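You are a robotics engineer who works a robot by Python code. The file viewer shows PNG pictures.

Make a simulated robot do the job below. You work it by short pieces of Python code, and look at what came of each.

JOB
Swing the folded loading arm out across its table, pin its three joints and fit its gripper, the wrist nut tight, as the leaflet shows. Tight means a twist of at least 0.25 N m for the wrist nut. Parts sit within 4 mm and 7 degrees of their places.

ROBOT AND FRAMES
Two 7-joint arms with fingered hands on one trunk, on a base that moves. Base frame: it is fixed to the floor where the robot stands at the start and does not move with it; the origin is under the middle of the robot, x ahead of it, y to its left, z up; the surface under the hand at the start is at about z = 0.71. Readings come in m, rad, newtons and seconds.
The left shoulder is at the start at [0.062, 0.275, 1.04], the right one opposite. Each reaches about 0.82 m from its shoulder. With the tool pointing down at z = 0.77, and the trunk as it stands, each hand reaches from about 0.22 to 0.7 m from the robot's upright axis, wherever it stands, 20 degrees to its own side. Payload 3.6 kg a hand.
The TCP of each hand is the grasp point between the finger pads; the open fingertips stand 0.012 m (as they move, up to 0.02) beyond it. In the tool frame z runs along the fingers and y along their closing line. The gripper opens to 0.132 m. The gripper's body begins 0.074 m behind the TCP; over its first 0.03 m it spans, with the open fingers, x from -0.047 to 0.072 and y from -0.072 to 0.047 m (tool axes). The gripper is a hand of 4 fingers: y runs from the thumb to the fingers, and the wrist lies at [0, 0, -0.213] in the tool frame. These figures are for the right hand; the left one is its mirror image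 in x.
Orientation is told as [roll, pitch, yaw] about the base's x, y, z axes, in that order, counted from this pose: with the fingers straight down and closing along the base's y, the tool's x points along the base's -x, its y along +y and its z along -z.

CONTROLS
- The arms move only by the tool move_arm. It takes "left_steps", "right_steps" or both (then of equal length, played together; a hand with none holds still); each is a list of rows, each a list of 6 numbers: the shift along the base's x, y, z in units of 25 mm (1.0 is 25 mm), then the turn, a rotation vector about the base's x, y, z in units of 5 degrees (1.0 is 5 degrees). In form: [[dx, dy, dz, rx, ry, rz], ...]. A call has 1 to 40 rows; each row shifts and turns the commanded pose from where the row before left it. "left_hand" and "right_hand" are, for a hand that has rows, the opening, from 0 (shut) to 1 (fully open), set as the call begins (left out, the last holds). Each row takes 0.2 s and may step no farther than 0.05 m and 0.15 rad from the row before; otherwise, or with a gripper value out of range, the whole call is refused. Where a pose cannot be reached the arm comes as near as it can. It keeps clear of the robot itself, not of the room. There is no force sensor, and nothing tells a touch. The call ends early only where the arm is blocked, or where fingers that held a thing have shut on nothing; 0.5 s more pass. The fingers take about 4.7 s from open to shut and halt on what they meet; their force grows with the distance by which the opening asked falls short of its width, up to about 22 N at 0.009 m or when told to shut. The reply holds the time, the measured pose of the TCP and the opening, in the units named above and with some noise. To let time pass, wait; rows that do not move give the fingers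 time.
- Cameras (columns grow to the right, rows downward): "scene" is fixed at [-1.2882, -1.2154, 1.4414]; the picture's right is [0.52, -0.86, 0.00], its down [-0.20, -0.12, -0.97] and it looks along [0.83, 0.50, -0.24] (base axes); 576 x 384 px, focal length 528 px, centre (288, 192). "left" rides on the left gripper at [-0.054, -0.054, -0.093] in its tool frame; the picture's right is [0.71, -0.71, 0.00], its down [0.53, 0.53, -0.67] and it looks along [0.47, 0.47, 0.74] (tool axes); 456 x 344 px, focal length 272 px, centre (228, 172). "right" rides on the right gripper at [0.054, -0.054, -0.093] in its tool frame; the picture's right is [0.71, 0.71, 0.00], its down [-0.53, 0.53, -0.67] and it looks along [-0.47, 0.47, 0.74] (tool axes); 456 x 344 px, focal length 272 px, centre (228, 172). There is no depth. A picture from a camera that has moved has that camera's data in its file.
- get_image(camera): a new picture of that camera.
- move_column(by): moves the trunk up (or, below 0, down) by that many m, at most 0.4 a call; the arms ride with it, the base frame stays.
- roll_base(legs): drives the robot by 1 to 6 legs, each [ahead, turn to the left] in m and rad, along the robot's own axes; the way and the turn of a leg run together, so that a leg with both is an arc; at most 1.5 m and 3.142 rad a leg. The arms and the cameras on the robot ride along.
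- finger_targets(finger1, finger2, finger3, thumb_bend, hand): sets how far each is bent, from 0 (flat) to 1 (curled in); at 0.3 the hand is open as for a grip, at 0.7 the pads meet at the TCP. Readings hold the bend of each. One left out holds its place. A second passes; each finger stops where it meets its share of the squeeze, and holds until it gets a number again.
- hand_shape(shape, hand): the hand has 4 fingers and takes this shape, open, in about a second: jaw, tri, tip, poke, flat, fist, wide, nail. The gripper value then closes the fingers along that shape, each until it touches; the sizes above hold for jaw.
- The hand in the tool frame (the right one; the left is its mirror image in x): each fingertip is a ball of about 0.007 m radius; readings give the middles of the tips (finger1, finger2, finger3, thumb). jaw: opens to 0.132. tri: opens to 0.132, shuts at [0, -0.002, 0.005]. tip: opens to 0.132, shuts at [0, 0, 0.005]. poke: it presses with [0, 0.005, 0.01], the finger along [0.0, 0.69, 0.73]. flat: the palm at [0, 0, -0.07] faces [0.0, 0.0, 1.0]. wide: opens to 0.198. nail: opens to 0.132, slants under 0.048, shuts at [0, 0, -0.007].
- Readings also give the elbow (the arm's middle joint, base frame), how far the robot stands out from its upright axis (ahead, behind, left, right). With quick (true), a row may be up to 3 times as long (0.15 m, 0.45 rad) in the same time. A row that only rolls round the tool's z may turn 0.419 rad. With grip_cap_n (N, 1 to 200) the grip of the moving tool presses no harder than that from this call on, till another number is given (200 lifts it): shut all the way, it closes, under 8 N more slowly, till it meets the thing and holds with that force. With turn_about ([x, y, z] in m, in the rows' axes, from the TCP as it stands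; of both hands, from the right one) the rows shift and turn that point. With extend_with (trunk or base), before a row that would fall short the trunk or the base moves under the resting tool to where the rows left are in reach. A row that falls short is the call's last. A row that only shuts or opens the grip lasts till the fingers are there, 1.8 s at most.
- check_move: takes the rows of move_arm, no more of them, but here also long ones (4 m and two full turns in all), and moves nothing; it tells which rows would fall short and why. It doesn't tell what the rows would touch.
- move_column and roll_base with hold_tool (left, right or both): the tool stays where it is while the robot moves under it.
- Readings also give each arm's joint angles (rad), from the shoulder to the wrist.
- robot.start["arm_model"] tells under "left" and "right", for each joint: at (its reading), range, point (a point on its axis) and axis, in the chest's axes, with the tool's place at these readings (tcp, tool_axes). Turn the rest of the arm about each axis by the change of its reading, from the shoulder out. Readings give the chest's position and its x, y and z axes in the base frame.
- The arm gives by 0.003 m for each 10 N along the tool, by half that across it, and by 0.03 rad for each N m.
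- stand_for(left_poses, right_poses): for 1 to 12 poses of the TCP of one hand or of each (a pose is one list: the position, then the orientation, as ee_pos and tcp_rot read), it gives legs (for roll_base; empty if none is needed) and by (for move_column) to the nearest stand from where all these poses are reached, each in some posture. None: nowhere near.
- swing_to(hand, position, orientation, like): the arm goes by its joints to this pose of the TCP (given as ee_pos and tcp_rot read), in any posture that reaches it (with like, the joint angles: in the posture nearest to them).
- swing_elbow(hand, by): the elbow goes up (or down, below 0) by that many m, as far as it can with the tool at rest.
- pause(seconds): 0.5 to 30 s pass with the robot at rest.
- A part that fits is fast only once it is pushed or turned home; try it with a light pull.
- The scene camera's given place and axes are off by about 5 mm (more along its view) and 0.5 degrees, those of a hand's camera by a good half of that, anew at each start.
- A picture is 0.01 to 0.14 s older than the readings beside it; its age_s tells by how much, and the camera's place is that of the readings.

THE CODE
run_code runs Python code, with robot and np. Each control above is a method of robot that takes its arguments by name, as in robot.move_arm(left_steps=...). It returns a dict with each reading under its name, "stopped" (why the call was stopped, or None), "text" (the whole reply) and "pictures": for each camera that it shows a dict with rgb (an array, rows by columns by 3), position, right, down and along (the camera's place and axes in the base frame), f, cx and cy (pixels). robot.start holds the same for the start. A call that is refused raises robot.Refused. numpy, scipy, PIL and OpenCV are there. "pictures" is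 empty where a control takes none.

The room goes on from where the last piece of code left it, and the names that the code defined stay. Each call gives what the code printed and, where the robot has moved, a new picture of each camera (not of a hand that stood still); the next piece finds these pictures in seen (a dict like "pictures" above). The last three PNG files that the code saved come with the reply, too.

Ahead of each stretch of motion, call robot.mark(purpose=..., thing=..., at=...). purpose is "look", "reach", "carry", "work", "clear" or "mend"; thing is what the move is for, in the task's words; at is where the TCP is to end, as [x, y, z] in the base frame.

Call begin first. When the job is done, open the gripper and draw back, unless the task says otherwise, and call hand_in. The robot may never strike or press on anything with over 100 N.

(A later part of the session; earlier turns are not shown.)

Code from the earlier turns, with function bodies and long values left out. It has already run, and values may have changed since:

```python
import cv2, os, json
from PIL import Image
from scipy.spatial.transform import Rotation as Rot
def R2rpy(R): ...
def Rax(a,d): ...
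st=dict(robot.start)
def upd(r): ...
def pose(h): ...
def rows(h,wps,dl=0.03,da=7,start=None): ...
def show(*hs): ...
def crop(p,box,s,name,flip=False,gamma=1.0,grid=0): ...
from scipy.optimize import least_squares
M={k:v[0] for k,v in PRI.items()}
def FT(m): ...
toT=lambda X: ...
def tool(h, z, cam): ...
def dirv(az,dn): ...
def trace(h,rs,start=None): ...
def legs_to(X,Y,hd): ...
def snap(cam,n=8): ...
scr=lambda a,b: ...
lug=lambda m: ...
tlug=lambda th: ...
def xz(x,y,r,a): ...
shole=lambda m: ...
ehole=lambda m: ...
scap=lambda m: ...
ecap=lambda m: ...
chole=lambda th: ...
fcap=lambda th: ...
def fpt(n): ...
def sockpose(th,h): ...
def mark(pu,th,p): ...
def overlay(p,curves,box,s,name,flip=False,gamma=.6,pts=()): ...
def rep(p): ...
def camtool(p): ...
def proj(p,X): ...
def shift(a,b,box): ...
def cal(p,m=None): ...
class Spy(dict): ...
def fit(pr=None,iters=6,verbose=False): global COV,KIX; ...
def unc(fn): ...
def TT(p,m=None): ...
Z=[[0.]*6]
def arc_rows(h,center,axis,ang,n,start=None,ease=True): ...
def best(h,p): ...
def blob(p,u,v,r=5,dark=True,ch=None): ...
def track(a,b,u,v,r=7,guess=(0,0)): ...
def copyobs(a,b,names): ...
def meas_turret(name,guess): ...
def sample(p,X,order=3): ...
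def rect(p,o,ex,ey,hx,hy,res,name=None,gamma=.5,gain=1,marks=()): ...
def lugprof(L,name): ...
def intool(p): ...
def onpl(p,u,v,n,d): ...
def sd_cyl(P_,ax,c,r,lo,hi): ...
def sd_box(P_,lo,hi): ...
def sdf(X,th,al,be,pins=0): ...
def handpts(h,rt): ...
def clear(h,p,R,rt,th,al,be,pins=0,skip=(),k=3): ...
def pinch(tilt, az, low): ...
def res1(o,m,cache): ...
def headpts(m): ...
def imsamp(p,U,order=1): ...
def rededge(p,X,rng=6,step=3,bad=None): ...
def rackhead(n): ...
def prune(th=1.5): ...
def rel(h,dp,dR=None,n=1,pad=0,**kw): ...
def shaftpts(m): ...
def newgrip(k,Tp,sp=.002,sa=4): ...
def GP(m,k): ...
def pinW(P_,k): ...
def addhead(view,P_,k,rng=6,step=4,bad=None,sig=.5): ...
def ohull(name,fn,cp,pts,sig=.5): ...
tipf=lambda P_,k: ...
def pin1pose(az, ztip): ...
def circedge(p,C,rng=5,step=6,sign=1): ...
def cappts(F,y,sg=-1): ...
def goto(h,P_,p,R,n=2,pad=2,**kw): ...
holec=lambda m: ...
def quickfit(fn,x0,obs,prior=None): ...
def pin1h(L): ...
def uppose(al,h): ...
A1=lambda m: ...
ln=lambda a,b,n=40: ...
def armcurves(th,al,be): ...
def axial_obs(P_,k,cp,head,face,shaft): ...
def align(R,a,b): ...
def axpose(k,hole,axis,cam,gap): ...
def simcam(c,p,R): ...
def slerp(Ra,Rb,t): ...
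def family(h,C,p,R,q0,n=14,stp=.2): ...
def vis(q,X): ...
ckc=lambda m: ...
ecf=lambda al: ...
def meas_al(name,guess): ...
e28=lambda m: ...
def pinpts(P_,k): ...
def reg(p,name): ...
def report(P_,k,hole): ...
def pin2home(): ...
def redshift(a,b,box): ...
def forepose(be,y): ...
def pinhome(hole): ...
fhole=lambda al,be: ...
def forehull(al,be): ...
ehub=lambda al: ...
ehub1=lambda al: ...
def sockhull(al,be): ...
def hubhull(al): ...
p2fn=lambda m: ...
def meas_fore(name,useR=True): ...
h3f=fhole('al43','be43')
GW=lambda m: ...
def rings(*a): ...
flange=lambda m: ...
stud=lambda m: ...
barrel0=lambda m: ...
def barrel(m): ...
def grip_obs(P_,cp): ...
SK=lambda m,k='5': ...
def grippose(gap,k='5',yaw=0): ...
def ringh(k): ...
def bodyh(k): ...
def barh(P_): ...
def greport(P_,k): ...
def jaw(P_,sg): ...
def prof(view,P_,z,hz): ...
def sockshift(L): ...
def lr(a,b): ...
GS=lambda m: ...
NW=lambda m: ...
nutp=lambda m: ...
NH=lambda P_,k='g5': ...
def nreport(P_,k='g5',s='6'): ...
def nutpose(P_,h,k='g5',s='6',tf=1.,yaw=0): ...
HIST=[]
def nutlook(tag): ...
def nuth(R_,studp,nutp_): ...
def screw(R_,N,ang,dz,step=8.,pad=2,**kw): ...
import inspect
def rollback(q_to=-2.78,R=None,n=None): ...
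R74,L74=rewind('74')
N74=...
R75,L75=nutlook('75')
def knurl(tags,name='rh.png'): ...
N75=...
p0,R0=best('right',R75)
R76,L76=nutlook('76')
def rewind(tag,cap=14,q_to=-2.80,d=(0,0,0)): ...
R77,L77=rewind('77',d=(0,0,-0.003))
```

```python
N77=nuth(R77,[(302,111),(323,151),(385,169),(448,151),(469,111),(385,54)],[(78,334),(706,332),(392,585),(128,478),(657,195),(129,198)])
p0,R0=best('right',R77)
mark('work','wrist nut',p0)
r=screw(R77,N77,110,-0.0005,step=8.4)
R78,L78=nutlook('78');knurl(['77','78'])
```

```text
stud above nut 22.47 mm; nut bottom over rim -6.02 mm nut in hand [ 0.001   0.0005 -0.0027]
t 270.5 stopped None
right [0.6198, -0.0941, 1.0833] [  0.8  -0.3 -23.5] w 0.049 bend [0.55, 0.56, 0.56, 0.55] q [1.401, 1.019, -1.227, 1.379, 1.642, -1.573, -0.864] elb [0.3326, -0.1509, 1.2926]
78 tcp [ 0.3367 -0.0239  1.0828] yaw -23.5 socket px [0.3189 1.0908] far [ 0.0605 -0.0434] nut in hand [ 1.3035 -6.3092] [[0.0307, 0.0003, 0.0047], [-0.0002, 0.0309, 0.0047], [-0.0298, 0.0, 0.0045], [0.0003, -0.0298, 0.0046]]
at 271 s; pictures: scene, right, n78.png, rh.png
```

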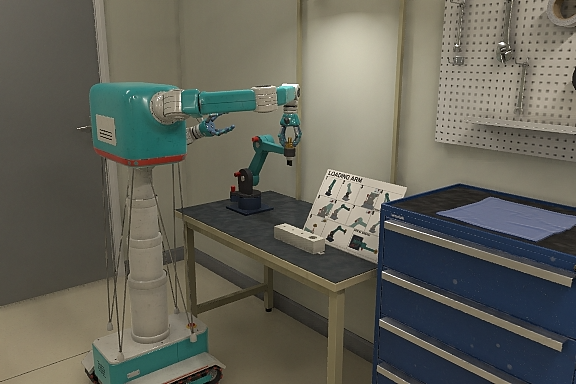

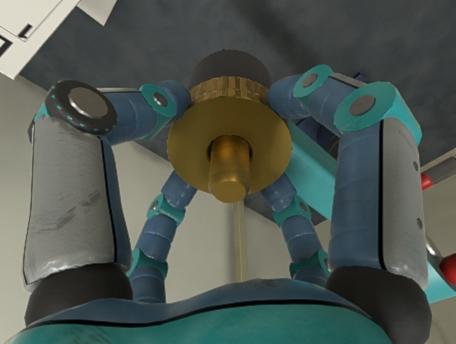

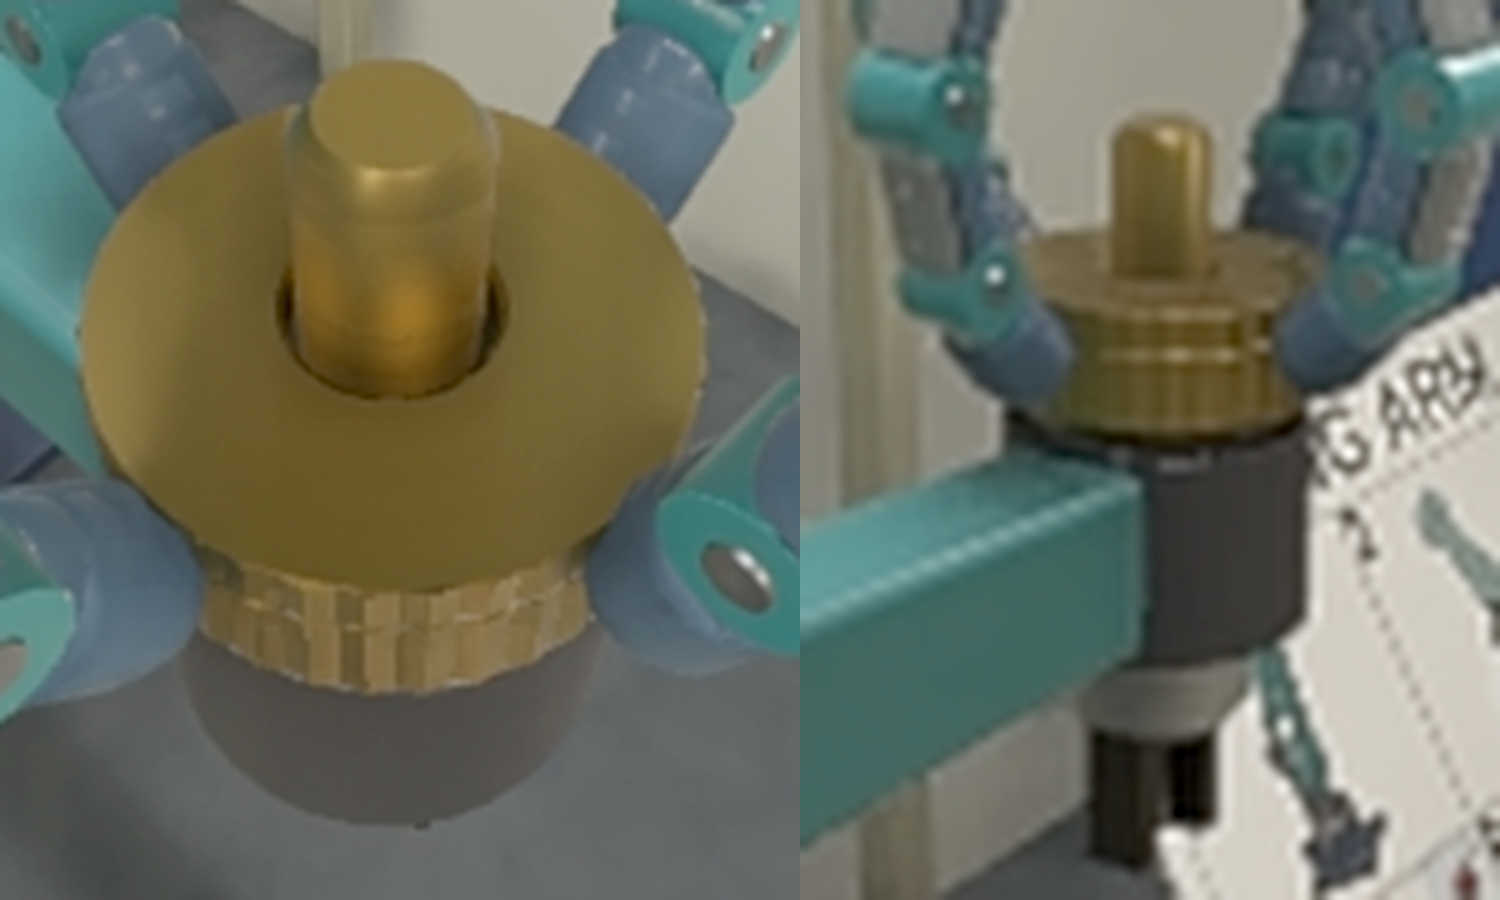

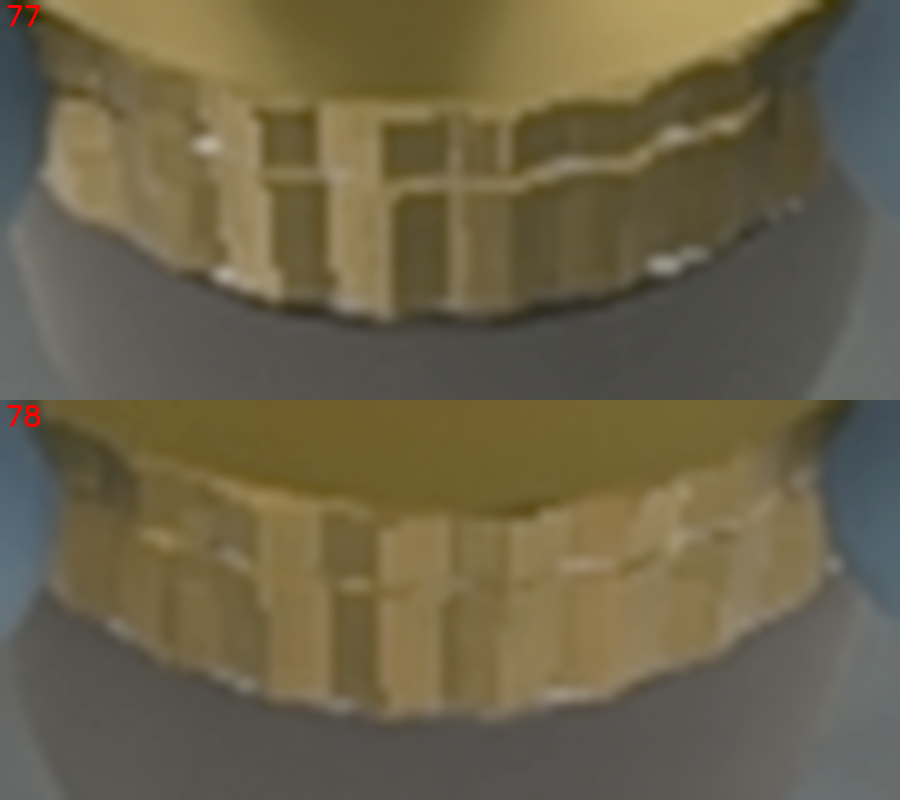

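```python
N78=nuth(R78,[(309,113),(330,151),(391,168),(452,151),(473,113),(391,59)],[(81,336),(706,334),(394,588),(130,480),(657,198),(131,201)])
p0,R0=best('right',R78)
mark('work','wrist nut',p0)
r=screw(R78,N78,107,-0.0004,step=8.4)
R79,L79=nutlook('79');knurl(['77','78','79'])
```

```text
stud above nut 22.57 mm; nut bottom over rim -6.12 mm nut in hand [ 0.0009  0.0004 -0.0022]
t 274.8 stopped None
right [0.6181, -0.0937, 1.0847] [  -0.3   -0.2 -129.6] w 0.0485 bend [0.56, 0.56, 0.57, 0.55] q [1.433, 1.018, -1.274, 1.368, 1.667, -1.573, 0.984] elb [0.3356, -0.1456, 1.2979]
79 tcp [ 0.3381 -0.0255  1.0845] yaw -129.6 socket px [0.543  1.0731] far [-0.0518  0.0297] nut in hand [ 3.2266 27.224 ] [[0.0307, 0.0003, 0.0047], [0.0003, 0.0305, 0.0048], [-0.0284, -0.0004, 0.0043], [0.0003, -0.0298, 0.0046]]
at 275 s; pictures: scene, right, n79.png, rh.png
```

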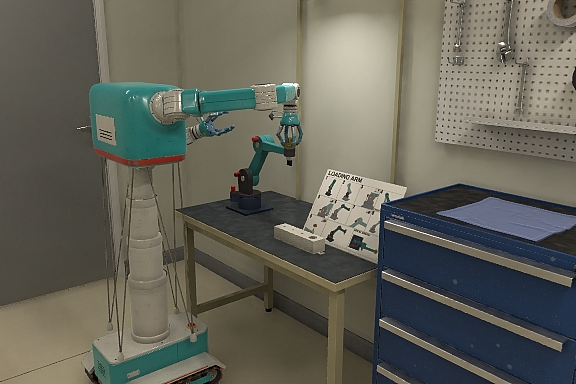

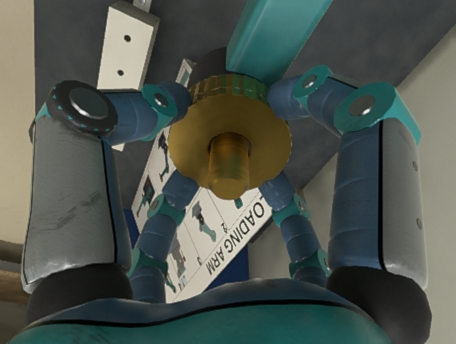

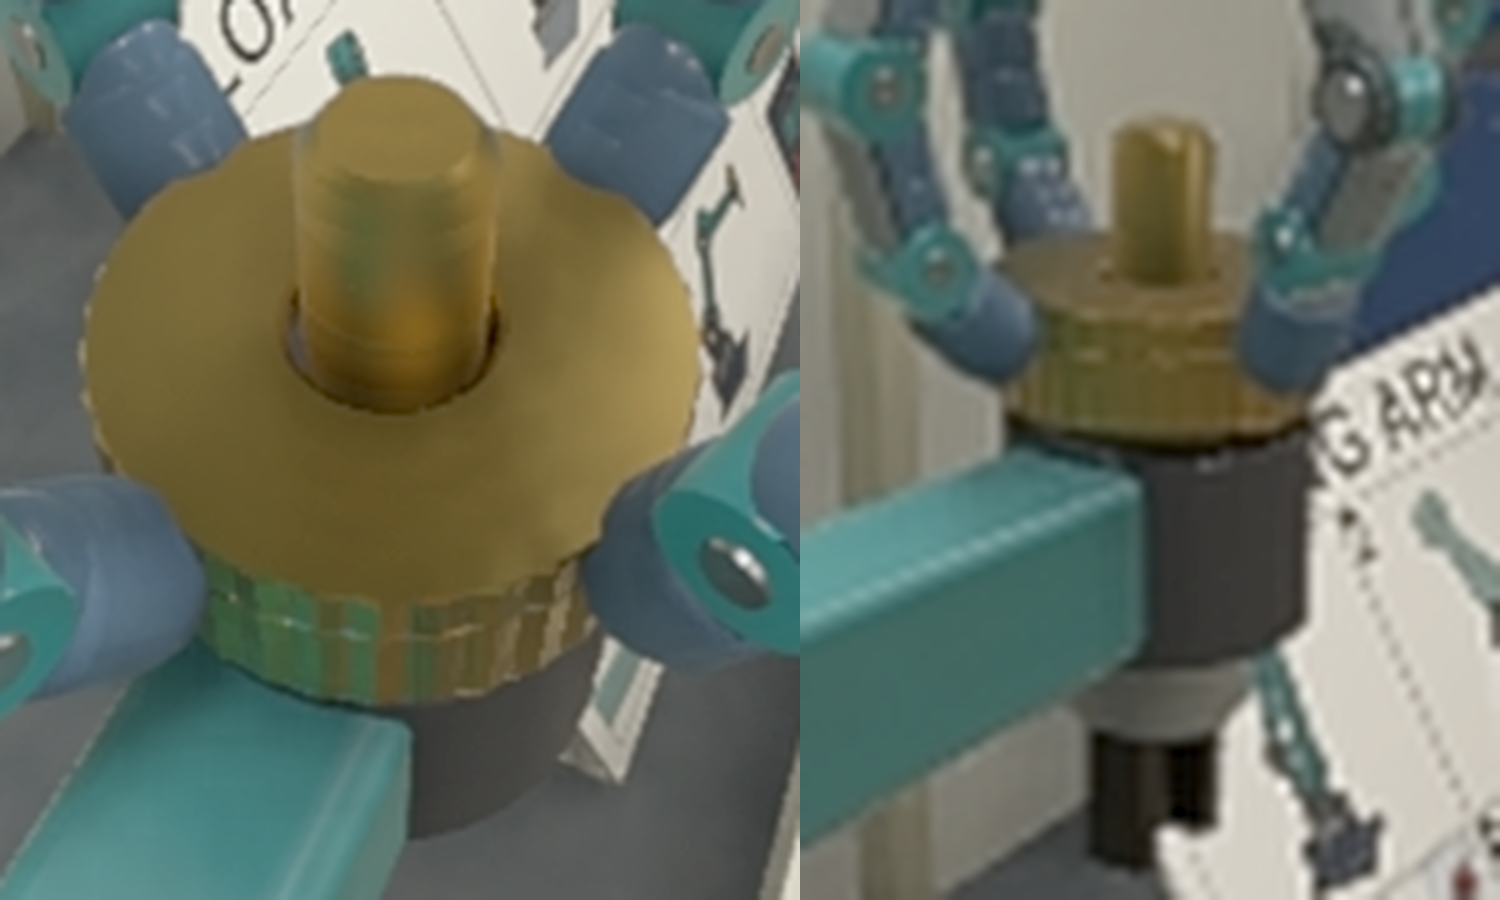

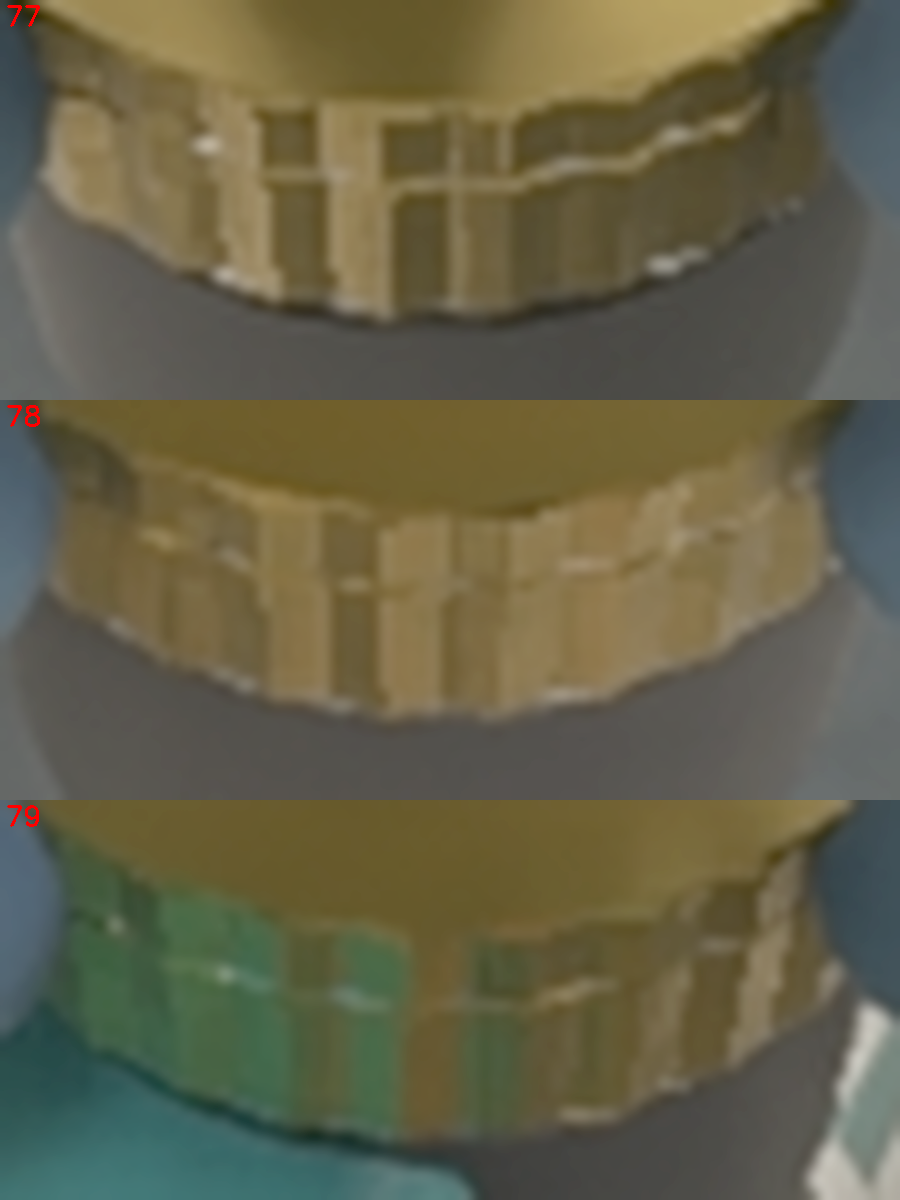

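```python
def bgrot(A,B,c,guess=0.):
    # turn of the hand between two right pictures, from the still background
    ga,gb=[cv2.cvtColor(np.clip(x['rgb'],0,255).astype(np.uint8),cv2.COLOR_RGB2GRAY) for x in(A,B)]
    m=np.zeros_like(ga);m[4:62,8:448]=255
    cv2.fillPoly(m,[np.array([(200,205),(255,205),(280,272),(176,280)])],255)
    u=cv2.goodFeaturesToTrack(ga,150,0.01,4,mask=m)[:,0]
    Am=np.stack([A['right'],A['down'],A['along']],1);U_,_,Vt=np.linalg.svd(Am);Am=U_@Vt;o=np.array(A['position'])
    d=np.c_[(u[:,0]-A['cx'])/A['f'],(u[:,1]-A['cy'])/A['f'],np.ones(len(u))]@Am.T
    t=np.where(d[:,2]<-.05,(ZT-o[2])/np.minimum(d[:,2],-.05),.5);t=np.minimum(t,.45);P=o+d*t[:,None]
    def pr(x):
        Rm=Rot.from_rotvec(x[:3]).as_matrix();q=(P-(c+Rm@(o-c)))@(Rm@Am)
        return np.c_[q[:,0]/q[:,2]*A['f']+A['cx'],q[:,1]/q[:,2]*A['f']+A['cy']]
    g=pr(np.array([0,0,np.radians(guess)])).astype(np.float32)
    v,s,e=cv2.calcOpticalFlowPyrLK(ga,gb,u.astype(np.float32).reshape(-1,1,2),g.reshape(-1,1,2).copy(),winSize=(11,11),maxLevel=1,flags=cv2.OPTFLOW_USE_INITIAL_FLOW)
    v=v[:,0];ok=(s[:,0]==1)
    r_=least_squares(lambda x:(pr(x)-v)[ok].ravel(),[0,0,np.radians(guess)],loss='cauchy',f_scale=.3)
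    res=np.linalg.norm((pr(r_.x)-v)[ok],axis=1)
    print('hand turned (deg)',np.degrees(r_.x).round(2),'n',ok.sum(),'median res',np.median(res).round(2));return np.degrees(r_.x)
ZT=FT(M)[2,3] if FT(M)[2,3]>.5 else M.get('zt',.8);print('ZT',ZT,[k for k in M if k.startswith('z')])
N79=nuth(R79,[(316,126),(337,163),(398,180),(459,163),(480,126),(398,75)],[(85,348),(700,348),(394,598),(134,490),(652,212),(136,214)])
p0,R0=best('right',R79);c79=TT(R79)[:3,3]+R0@N79[:3,3]
mark('work','wrist nut',p0)
ax=SK(M,'6')[:3,2];c=p0+R0@N79[:3,3]
w=[(c+Rax(ax,-10*t)@(p0-c),Rax(ax,-10*t)@R0,1) for t in np.linspace(0,1,6)[1:]]
r=upd(robot.move_arm(right_steps=Z*3+rows('right',w,start=(p0,R0))+Z,right_hand=0.0,grip_cap_n=200));show('right')
R80,L80=nutlook('80');knurl(['79','80']);bgrot(R79,R80,c79,-9.5)
```

```text
ZT 0.7955521965248258 ['zp', 'zc', 'zt', 'zs', 'ztab', 'zrk']
stud above nut 23.06 mm; nut bottom over rim -6.61 mm nut in hand [0.0007 0.0006 0.0001]
t 277.1 stopped None
right [0.6177, -0.0932, 1.0843] [  -0.3   -0.2 -139.2] w 0.0482 bend [0.56, 0.56, 0.57, 0.55] q [1.431, 1.016, -1.271, 1.367, 1.667, -1.574, 1.152] elb [0.3366, -0.1445, 1.2944]
80 tcp [ 0.3381 -0.0259  1.0837] yaw -139.3 socket px [0.7151 1.2773] far [-0.1429  0.1215] nut in hand [-2.5587 -3.1489] [[0.0311, 0.0008, 0.0049], [0.0003, 0.0305, 0.0048], [-0.0284, -0.0004, 0.0043], [0.0003, -0.0298, 0.0046]]
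hand turned (deg) [ 0.1   0.57 -9.47] n 69 median res 0.9
at 277 s; pictures: scene, right, n80.png, rh.png
```

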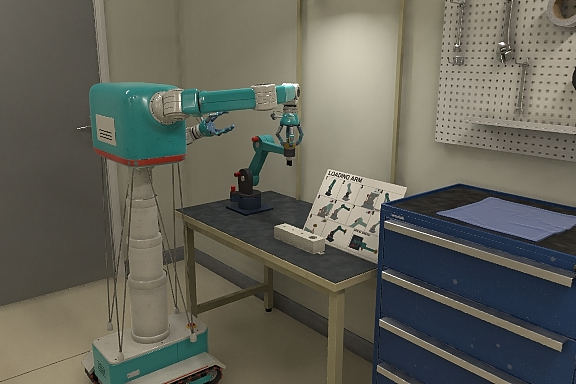

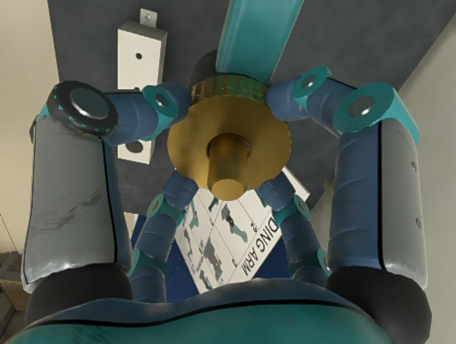

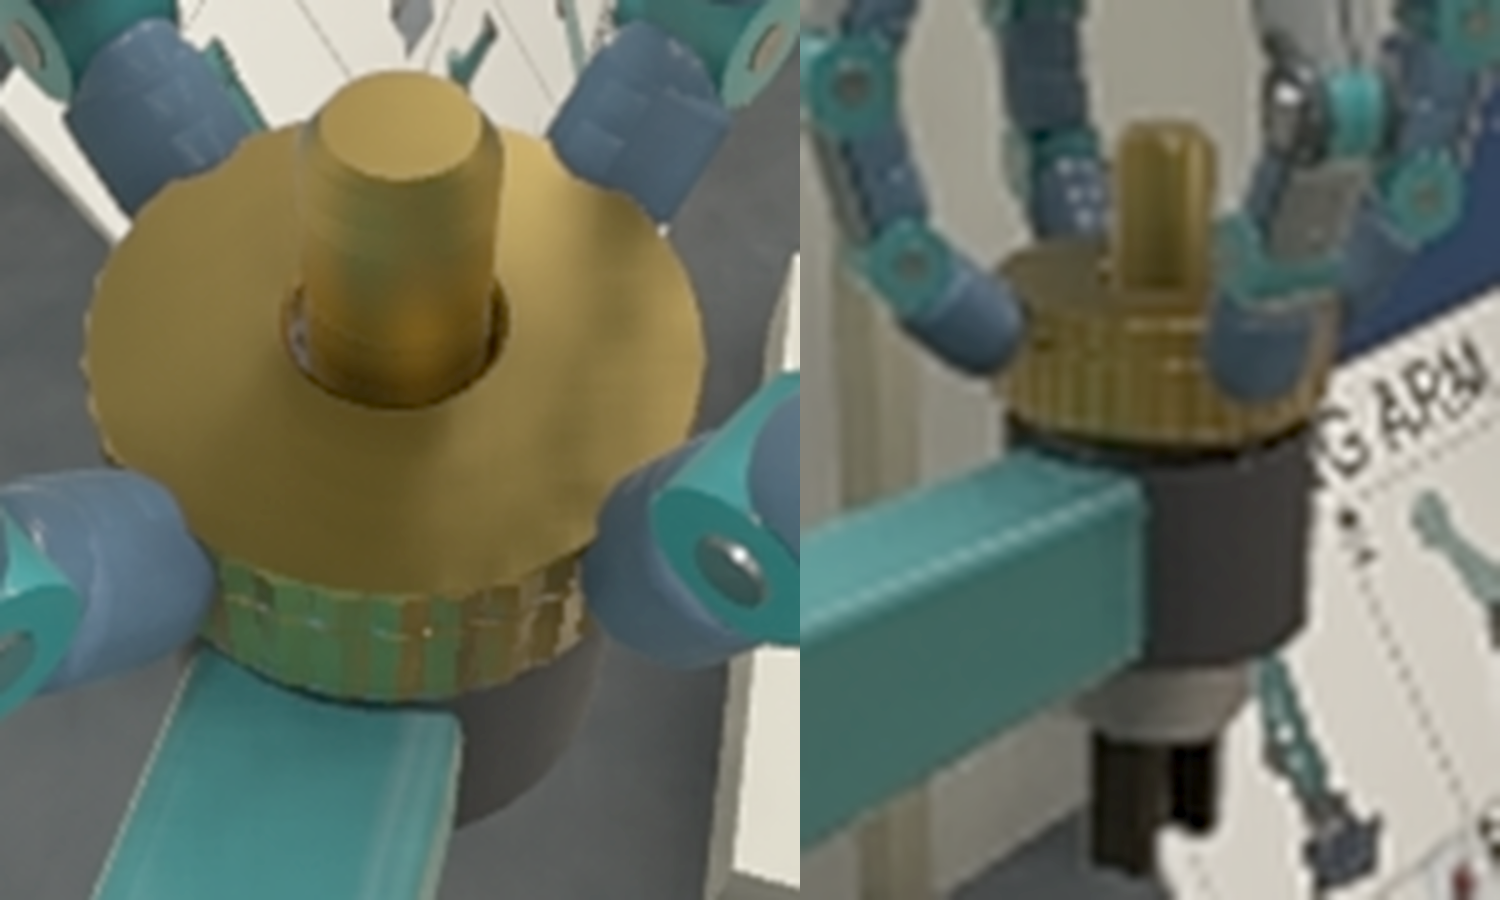

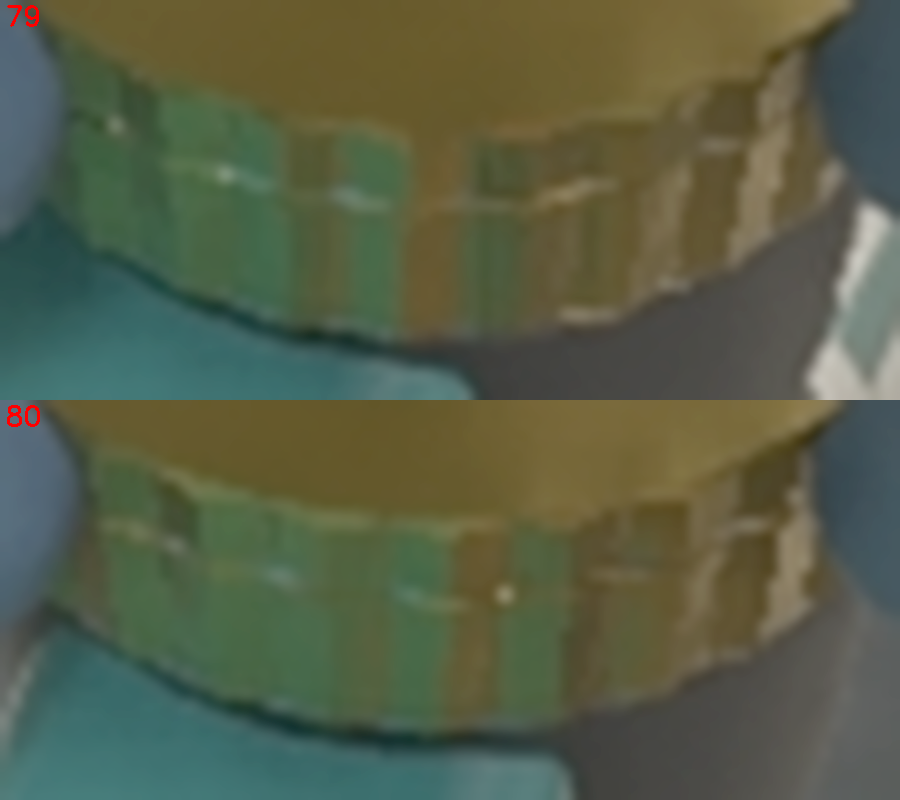

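```python
N80=nuth(R80,[(320,126),(340,164),(401,181),(462,164),(482,126),(401,71)],[(86,344),(704,344),(395,594),(135,487),(655,209),(137,211)])
p0,R0=best('right',R80);c80=TT(R80)[:3,3]+R0@N80[:3,3]
mark('work','wrist nut',p0)
r=screw(R80,N80,10,0.0,step=2.,pad=1)
R81,L81=nutlook('81');knurl(['79','80','81']);bgrot(R80,R81,c80,-9.8)
```

```text
stud above nut 22.70 mm; nut bottom over rim -6.26 mm nut in hand [ 0.0005  0.0004 -0.0004]
t 278.8 stopped None
right [0.6163, -0.0922, 1.0856] [  -0.4   -0.2 -148.7] w 0.0485 bend [0.56, 0.56, 0.57, 0.55] q [1.428, 1.018, -1.269, 1.368, 1.669, -1.574, 1.319] elb [0.3345, -0.1479, 1.2997]
81 tcp [ 0.3375 -0.0275  1.0848] yaw -148.8 socket px [0.7222 1.3461] far [-0.0827  0.1492] nut in hand [-0.7218  0.5877] [[0.0308, 0.0001, 0.0048], [0.0003, 0.0305, 0.0048], [-0.0284, -0.0004, 0.0043], [0.0003, -0.0298, 0.0046]]
hand turned (deg) [ 0.05  0.53 -9.83] n 77 median res 1.02
at 279 s; pictures: scene, right, n81.png, rh.png
```

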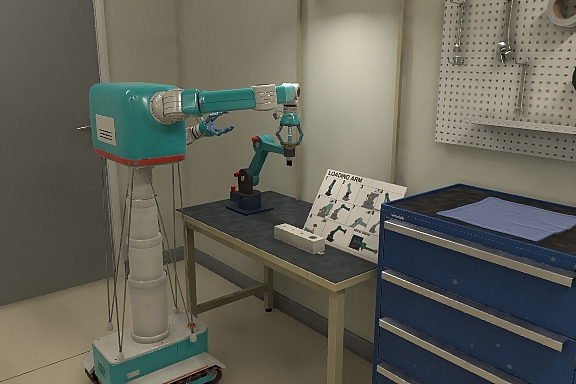

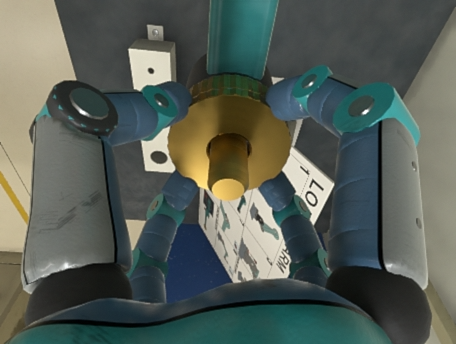

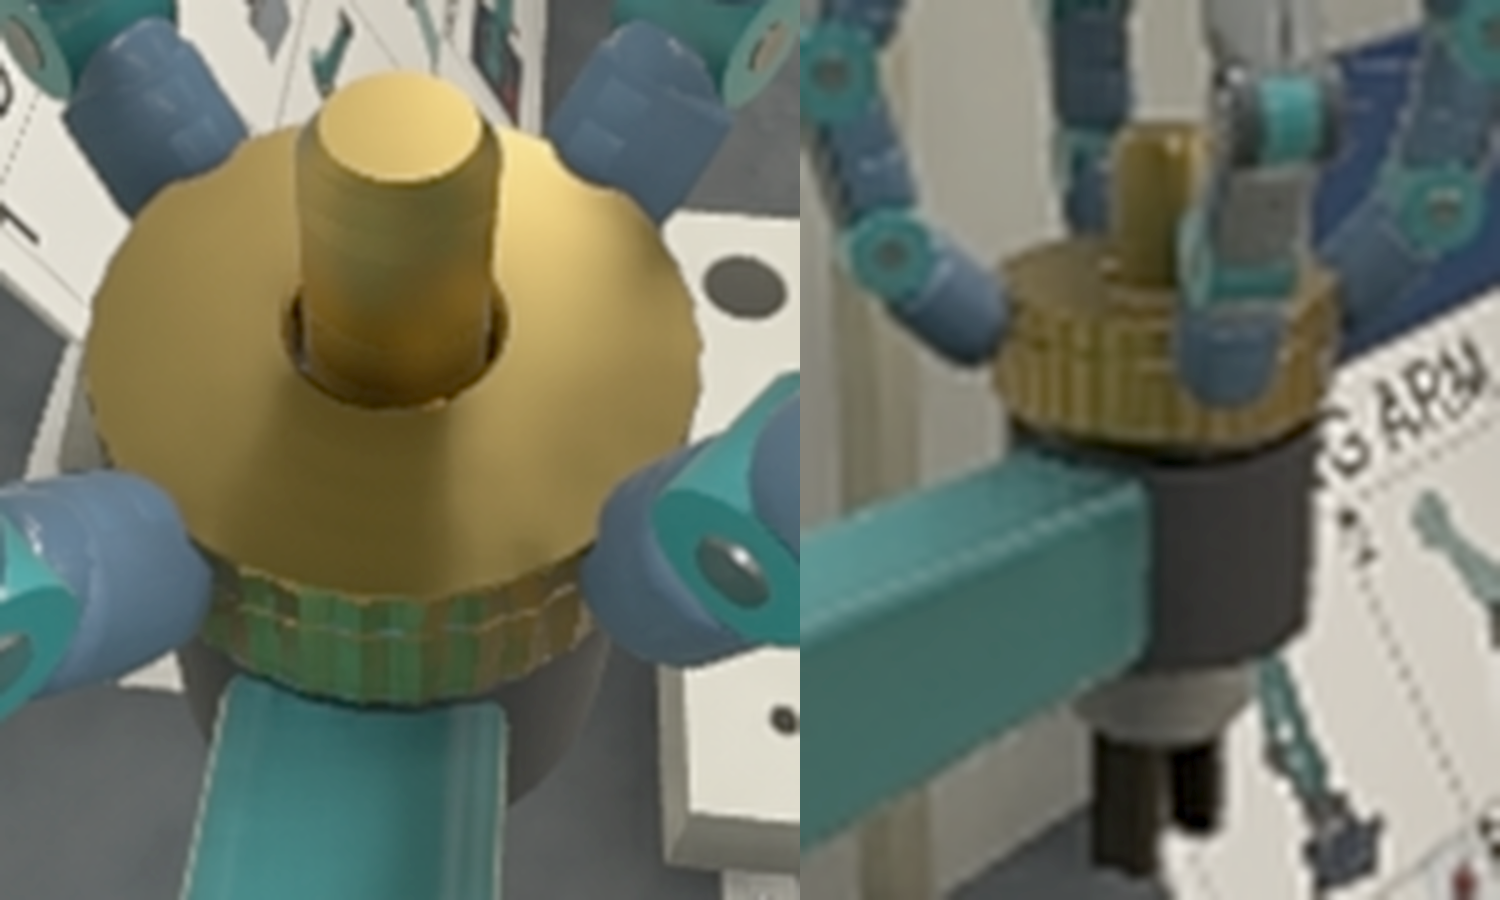

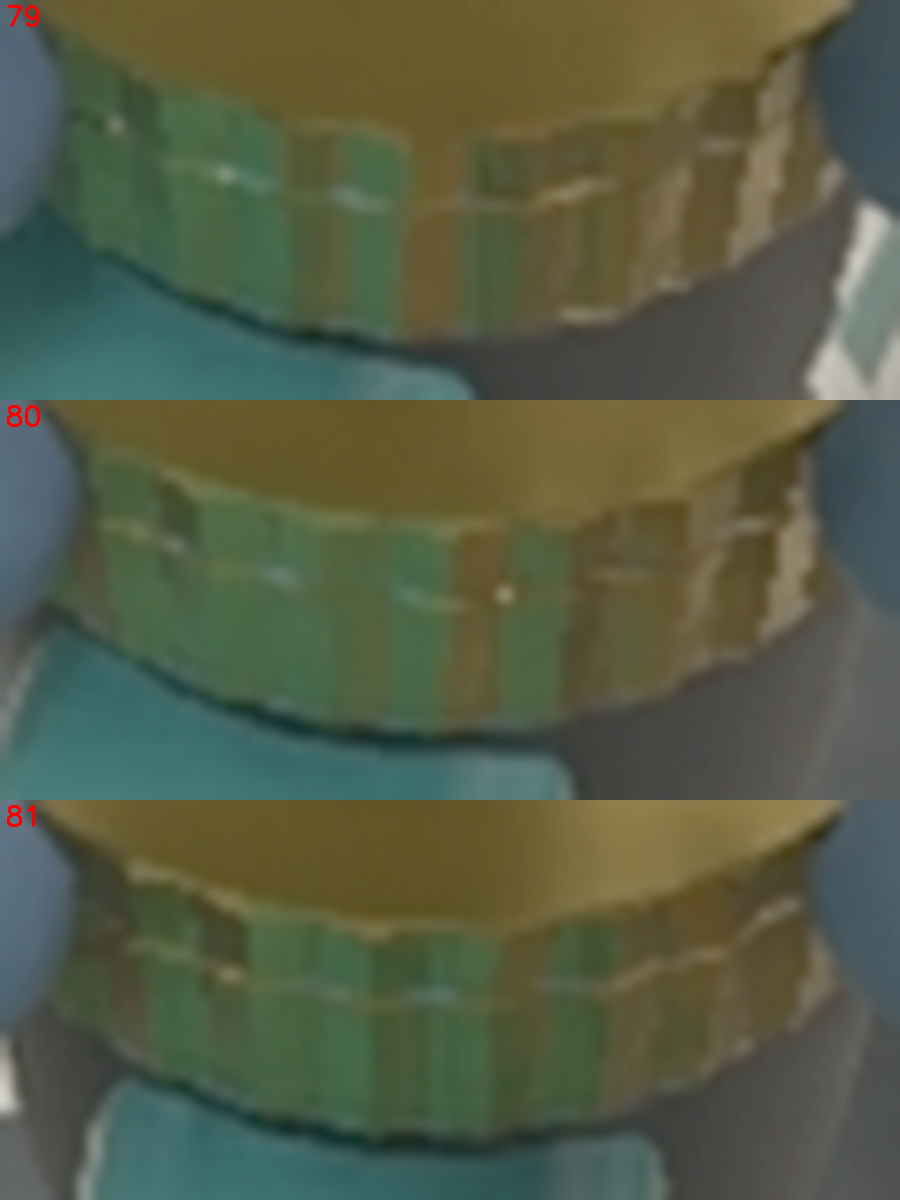

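```python
ims=[]
for tag,R_,L_ in HIST:
    if tag not in('78','79','80','81'):continue
    b=cv2.resize(L_['rgb'][150:222,206:249],None,fx=9,fy=9,interpolation=cv2.INTER_LANCZOS4)
    b=(255*(b/255.)**.6).astype(np.uint8).copy();cv2.putText(b,tag,(5,25),0,.9,(255,0,0),2);ims.append(b)
Image.fromarray(np.hstack(ims)).save('lh.png')
# unwrap the knurl in world angle from the right camera
ims=[]
for tag,R_,N in (('77',R77,N77),('78',R78,N78),('79',R79,N79),('80',R80,N80),('81',R81,N80)):
    q=intool(R_);a=np.radians(np.linspace(-75,-15,1200));z=np.linspace(-.002,.018,120)
    A,Zz=np.meshgrid(a,z);P=np.stack([N[0,3]+M['rnt']*np.cos(A),N[1,3]+M['rnt']*np.sin(A),N[2,3]+Zz],-1).reshape(-1,3)
    uv=proj(q,P).reshape(120,1200,2).astype(np.float32)
    b=cv2.remap(np.clip(R_['rgb'],0,255).astype(np.uint8),uv[...,0],uv[...,1],cv2.INTER_CUBIC);b=(255*(b/255.)**.65).astype(np.uint8).copy();cv2.putText(b,tag,(5,25),0,.9,(255,0,0),2);ims.append(b)
Image.fromarray(np.vstack(ims)).save('un.png')
for tag,R_,L_ in HIST: print(tag,np.degrees(R2rpy(TT(R_)[:3,:3])).round(2))
```

```text
64 [-1.02 -0.31 85.52]
65 [ 0.1   0.1  -4.61]
66 [ -0.57   0.76 -94.72]
67 [ -1.09  -0.24 122.63]
68 [ -1.09  -0.24 122.63]
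69 [ -1.06  -0.12 122.52]
70 [-0.8  -0.66 85.7 ]
71 [-0.76 -0.74 85.43]
72 [ -0.68   0.3  -94.34]
73 [ -1.11  -0.78 122.94]
74a [ -1.07  -0.78 122.98]
74 [-0.41 -0.87 86.14]
75 [ -0.2    0.01 -93.48]
76 [ -0.87  -0.86 123.45]
77a [ -0.84  -0.81 123.58]
77 [ 0.27 -1.05 86.53]
78 [  0.84  -0.49 -23.52]
79 [  -0.25   -0.28 -129.57]
80 [  -0.39   -0.24 -139.26]
81 [  -0.52   -0.25 -148.84]
at 279 s; pictures: lh.png, un.png
```

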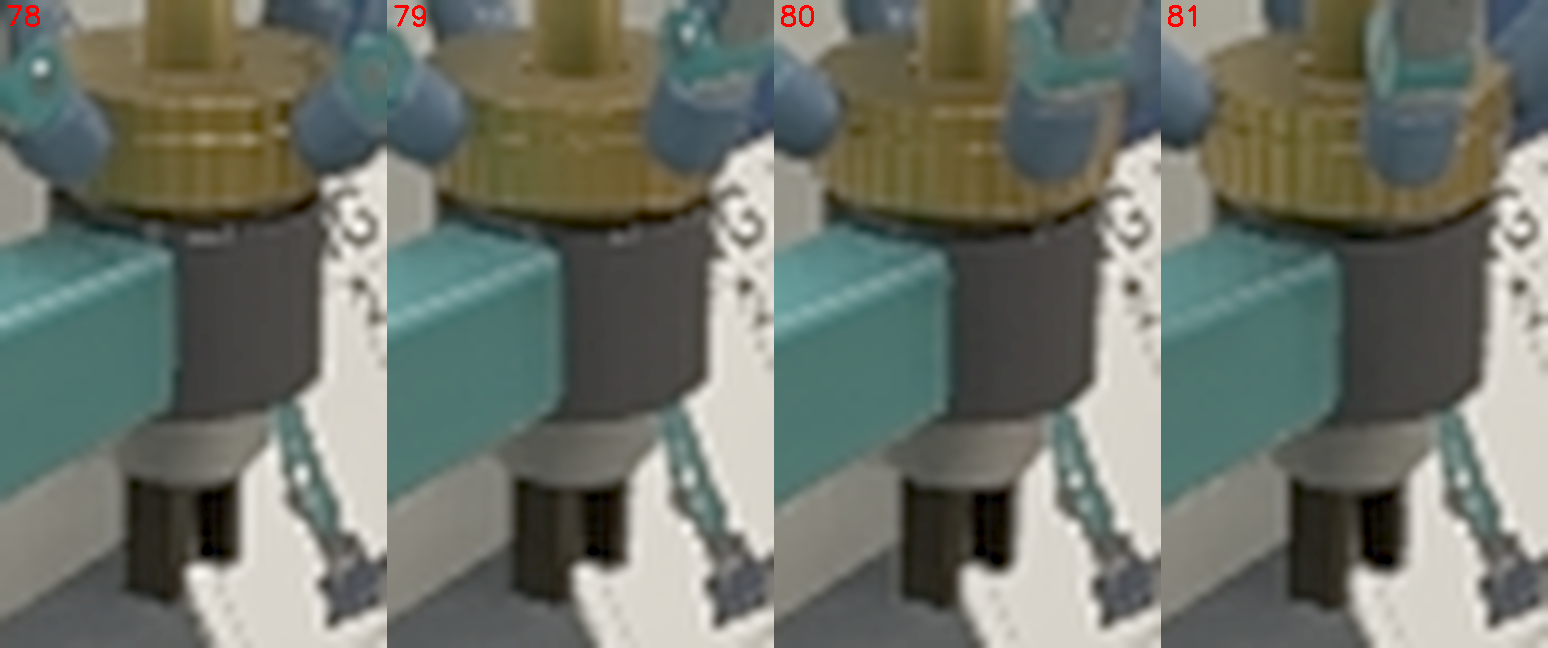

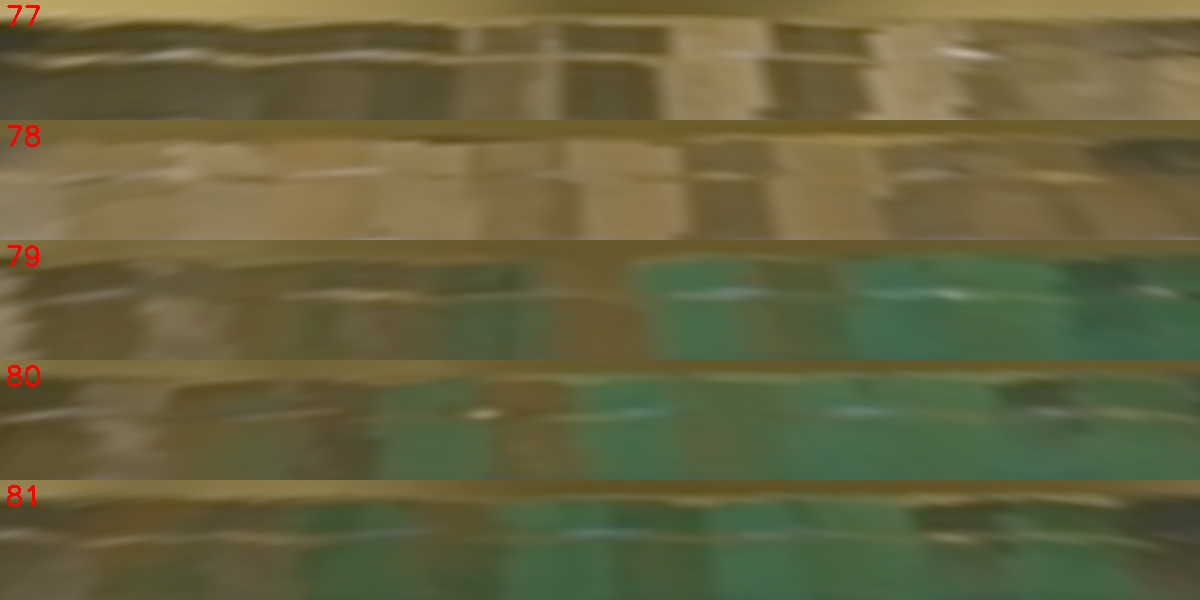

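```python
p0,R0=best('right',R81);c81=TT(R81)[:3,3]+R0@N80[:3,3]
mark('clear','wrist nut',p0)
r=upd(robot.move_arm(right_steps=Z,right_hand=0.6));show('right')
R82,L82=nutlook('82');knurl(['81','82']);x=bgrot(R81,R82,c81,-1.0)
print(np.degrees(R2rpy(TT(R82)[:3,:3])).round(2),'twist about %.2f N m'%(-np.radians(x[2])/.03))
```

```text
t 280.1 stopped None
right [0.6181, -0.0935, 1.0859] [  -0.5   -0.3 -150.7] w 0.0784 bend [0.46, 0.46, 0.46, 0.46] q [1.431, 1.016, -1.269, 1.363, 1.669, -1.576, 1.349] elb [0.3337, -0.1473, 1.3003]
82 tcp [ 0.3376 -0.0262  1.0848] yaw -150.8 socket px [0.7298 1.5401] far [-0.0489  0.112 ] nut in hand [3.8854 5.8554] [[0.0451, 0.0005, 0.0052], [-0.0002, 0.0461, 0.0053], [-0.0461, 0.0, 0.005], [0.0, -0.0461, 0.005]]
hand turned (deg) [-0.19  0.05 -1.87] n 70 median res 0.25
[  -0.43   -0.34 -150.76] twist about 1.09 N m
at 280 s; pictures: scene, right, n82.png, rh.png
```

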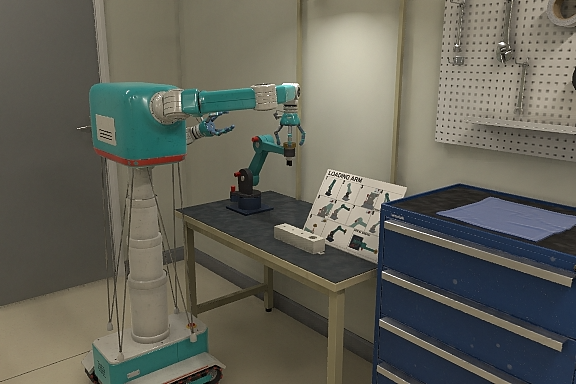

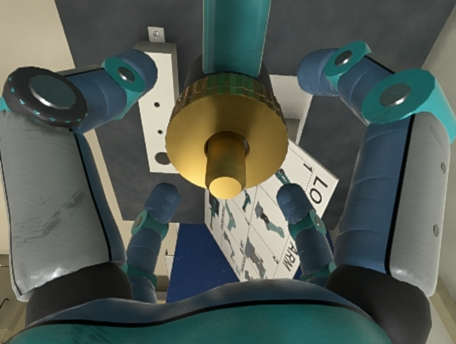

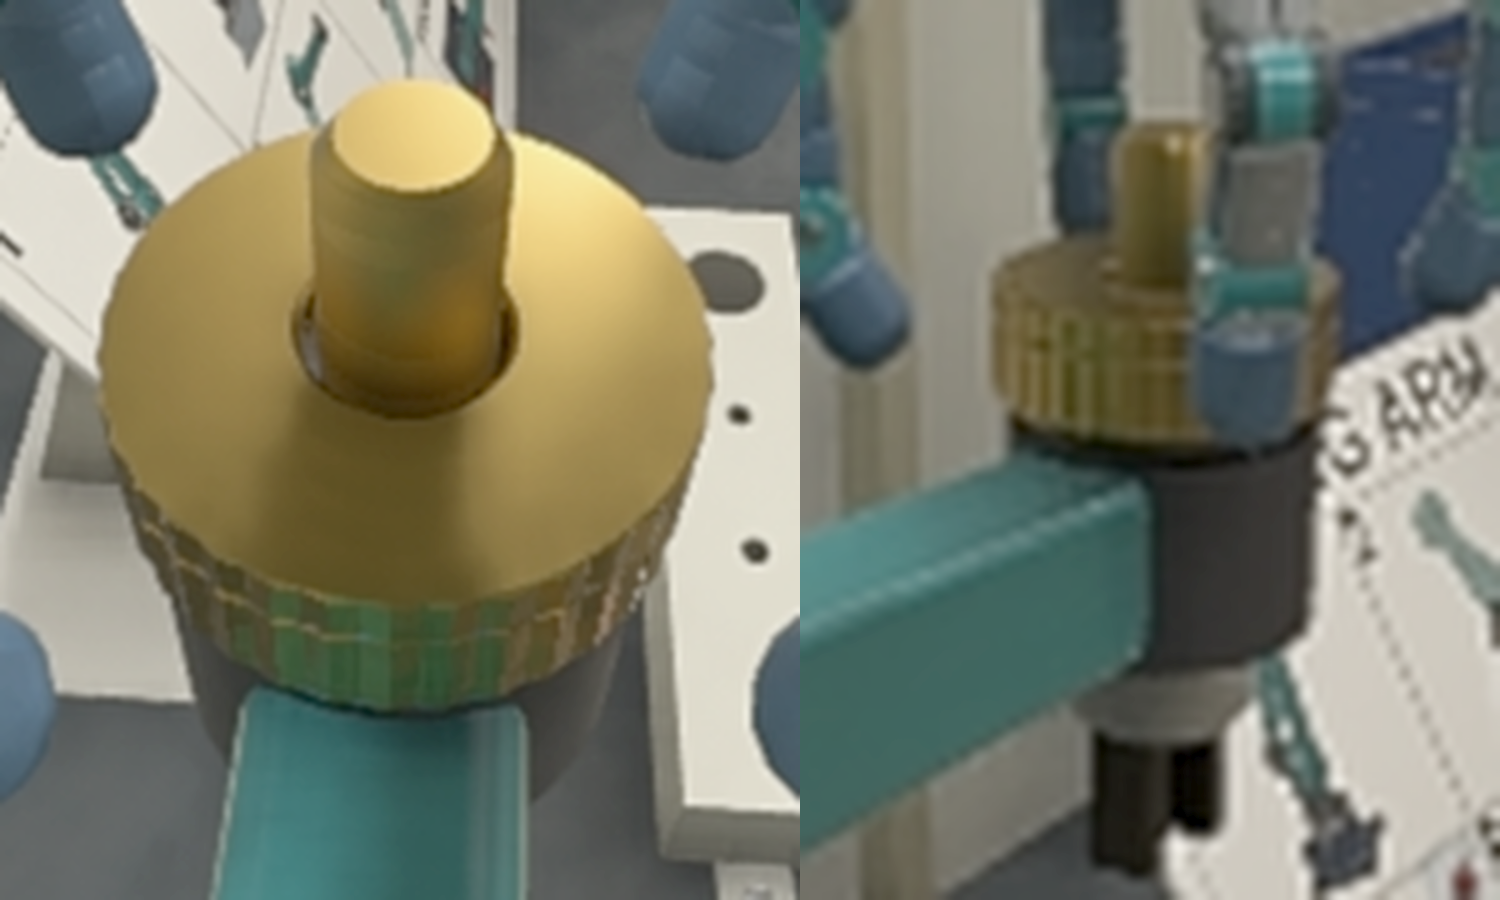

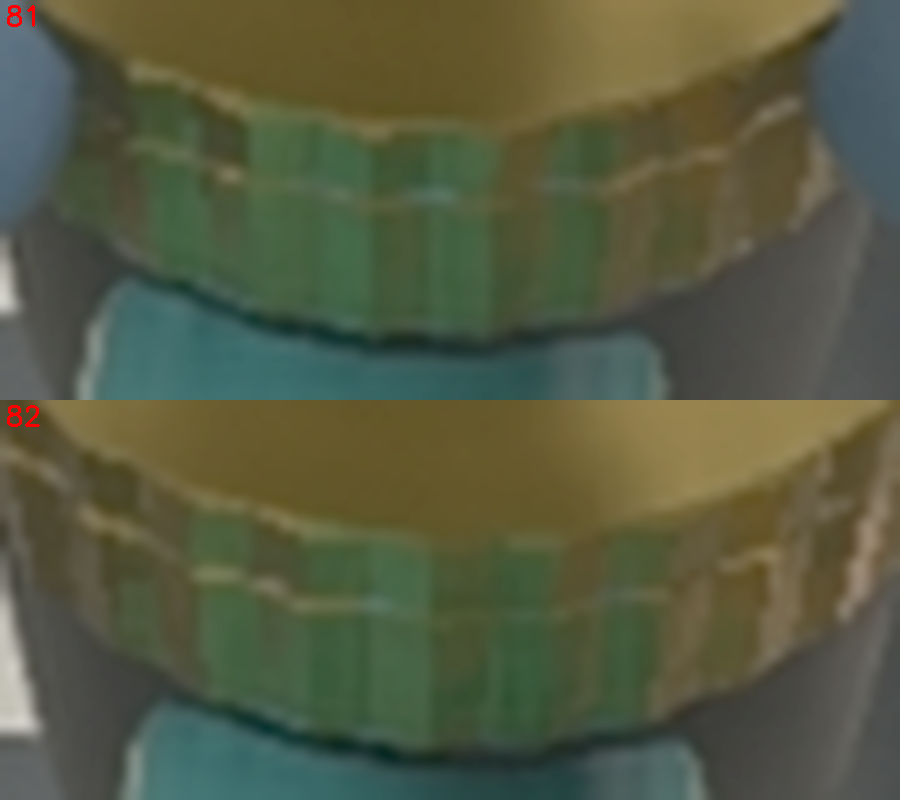

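```python
S82=snap('scene',10)
crop(L82,(0,0,456,344),3,'l82.png',False,.8);crop(S82,(205,105,325,225),9,'s82.png',False,.7)
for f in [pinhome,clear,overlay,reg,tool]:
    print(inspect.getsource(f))
for n,h in (('lug',tlug('th10')(M)),('sh',chole('th10')(M)),('elb',h3f(M))): print(n,toT(h[:3,3]),h[:3,2])
print({k:round(float(v),4) for k,v in M.items() if not k.startswith('_')})
```

```text
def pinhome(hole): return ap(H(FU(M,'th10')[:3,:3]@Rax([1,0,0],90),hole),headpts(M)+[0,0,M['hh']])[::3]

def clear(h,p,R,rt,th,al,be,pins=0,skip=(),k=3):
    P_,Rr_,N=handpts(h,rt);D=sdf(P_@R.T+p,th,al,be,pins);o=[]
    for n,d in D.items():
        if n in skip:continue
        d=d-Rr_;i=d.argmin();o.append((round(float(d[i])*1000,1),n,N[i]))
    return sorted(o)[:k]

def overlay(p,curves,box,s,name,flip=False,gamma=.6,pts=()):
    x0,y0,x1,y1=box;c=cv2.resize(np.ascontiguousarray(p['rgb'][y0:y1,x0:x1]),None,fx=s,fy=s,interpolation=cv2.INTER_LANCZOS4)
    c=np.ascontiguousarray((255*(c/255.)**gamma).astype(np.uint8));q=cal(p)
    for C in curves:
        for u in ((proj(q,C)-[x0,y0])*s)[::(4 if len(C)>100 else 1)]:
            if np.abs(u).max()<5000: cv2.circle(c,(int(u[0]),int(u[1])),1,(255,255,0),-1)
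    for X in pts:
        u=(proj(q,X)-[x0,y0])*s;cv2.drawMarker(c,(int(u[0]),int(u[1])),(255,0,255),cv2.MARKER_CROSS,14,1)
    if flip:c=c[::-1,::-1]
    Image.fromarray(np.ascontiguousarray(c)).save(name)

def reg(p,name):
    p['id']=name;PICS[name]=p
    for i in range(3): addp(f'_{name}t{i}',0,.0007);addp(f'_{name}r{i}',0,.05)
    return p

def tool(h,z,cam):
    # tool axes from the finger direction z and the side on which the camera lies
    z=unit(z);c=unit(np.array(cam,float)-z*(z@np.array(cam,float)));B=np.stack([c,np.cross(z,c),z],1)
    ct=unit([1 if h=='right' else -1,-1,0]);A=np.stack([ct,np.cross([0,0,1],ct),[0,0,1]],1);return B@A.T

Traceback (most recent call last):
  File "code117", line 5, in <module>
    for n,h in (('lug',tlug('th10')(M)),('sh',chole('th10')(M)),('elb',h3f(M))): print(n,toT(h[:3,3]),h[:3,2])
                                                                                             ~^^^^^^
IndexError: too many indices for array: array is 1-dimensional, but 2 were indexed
at 280 s; pictures: l82.png, s82.png
```

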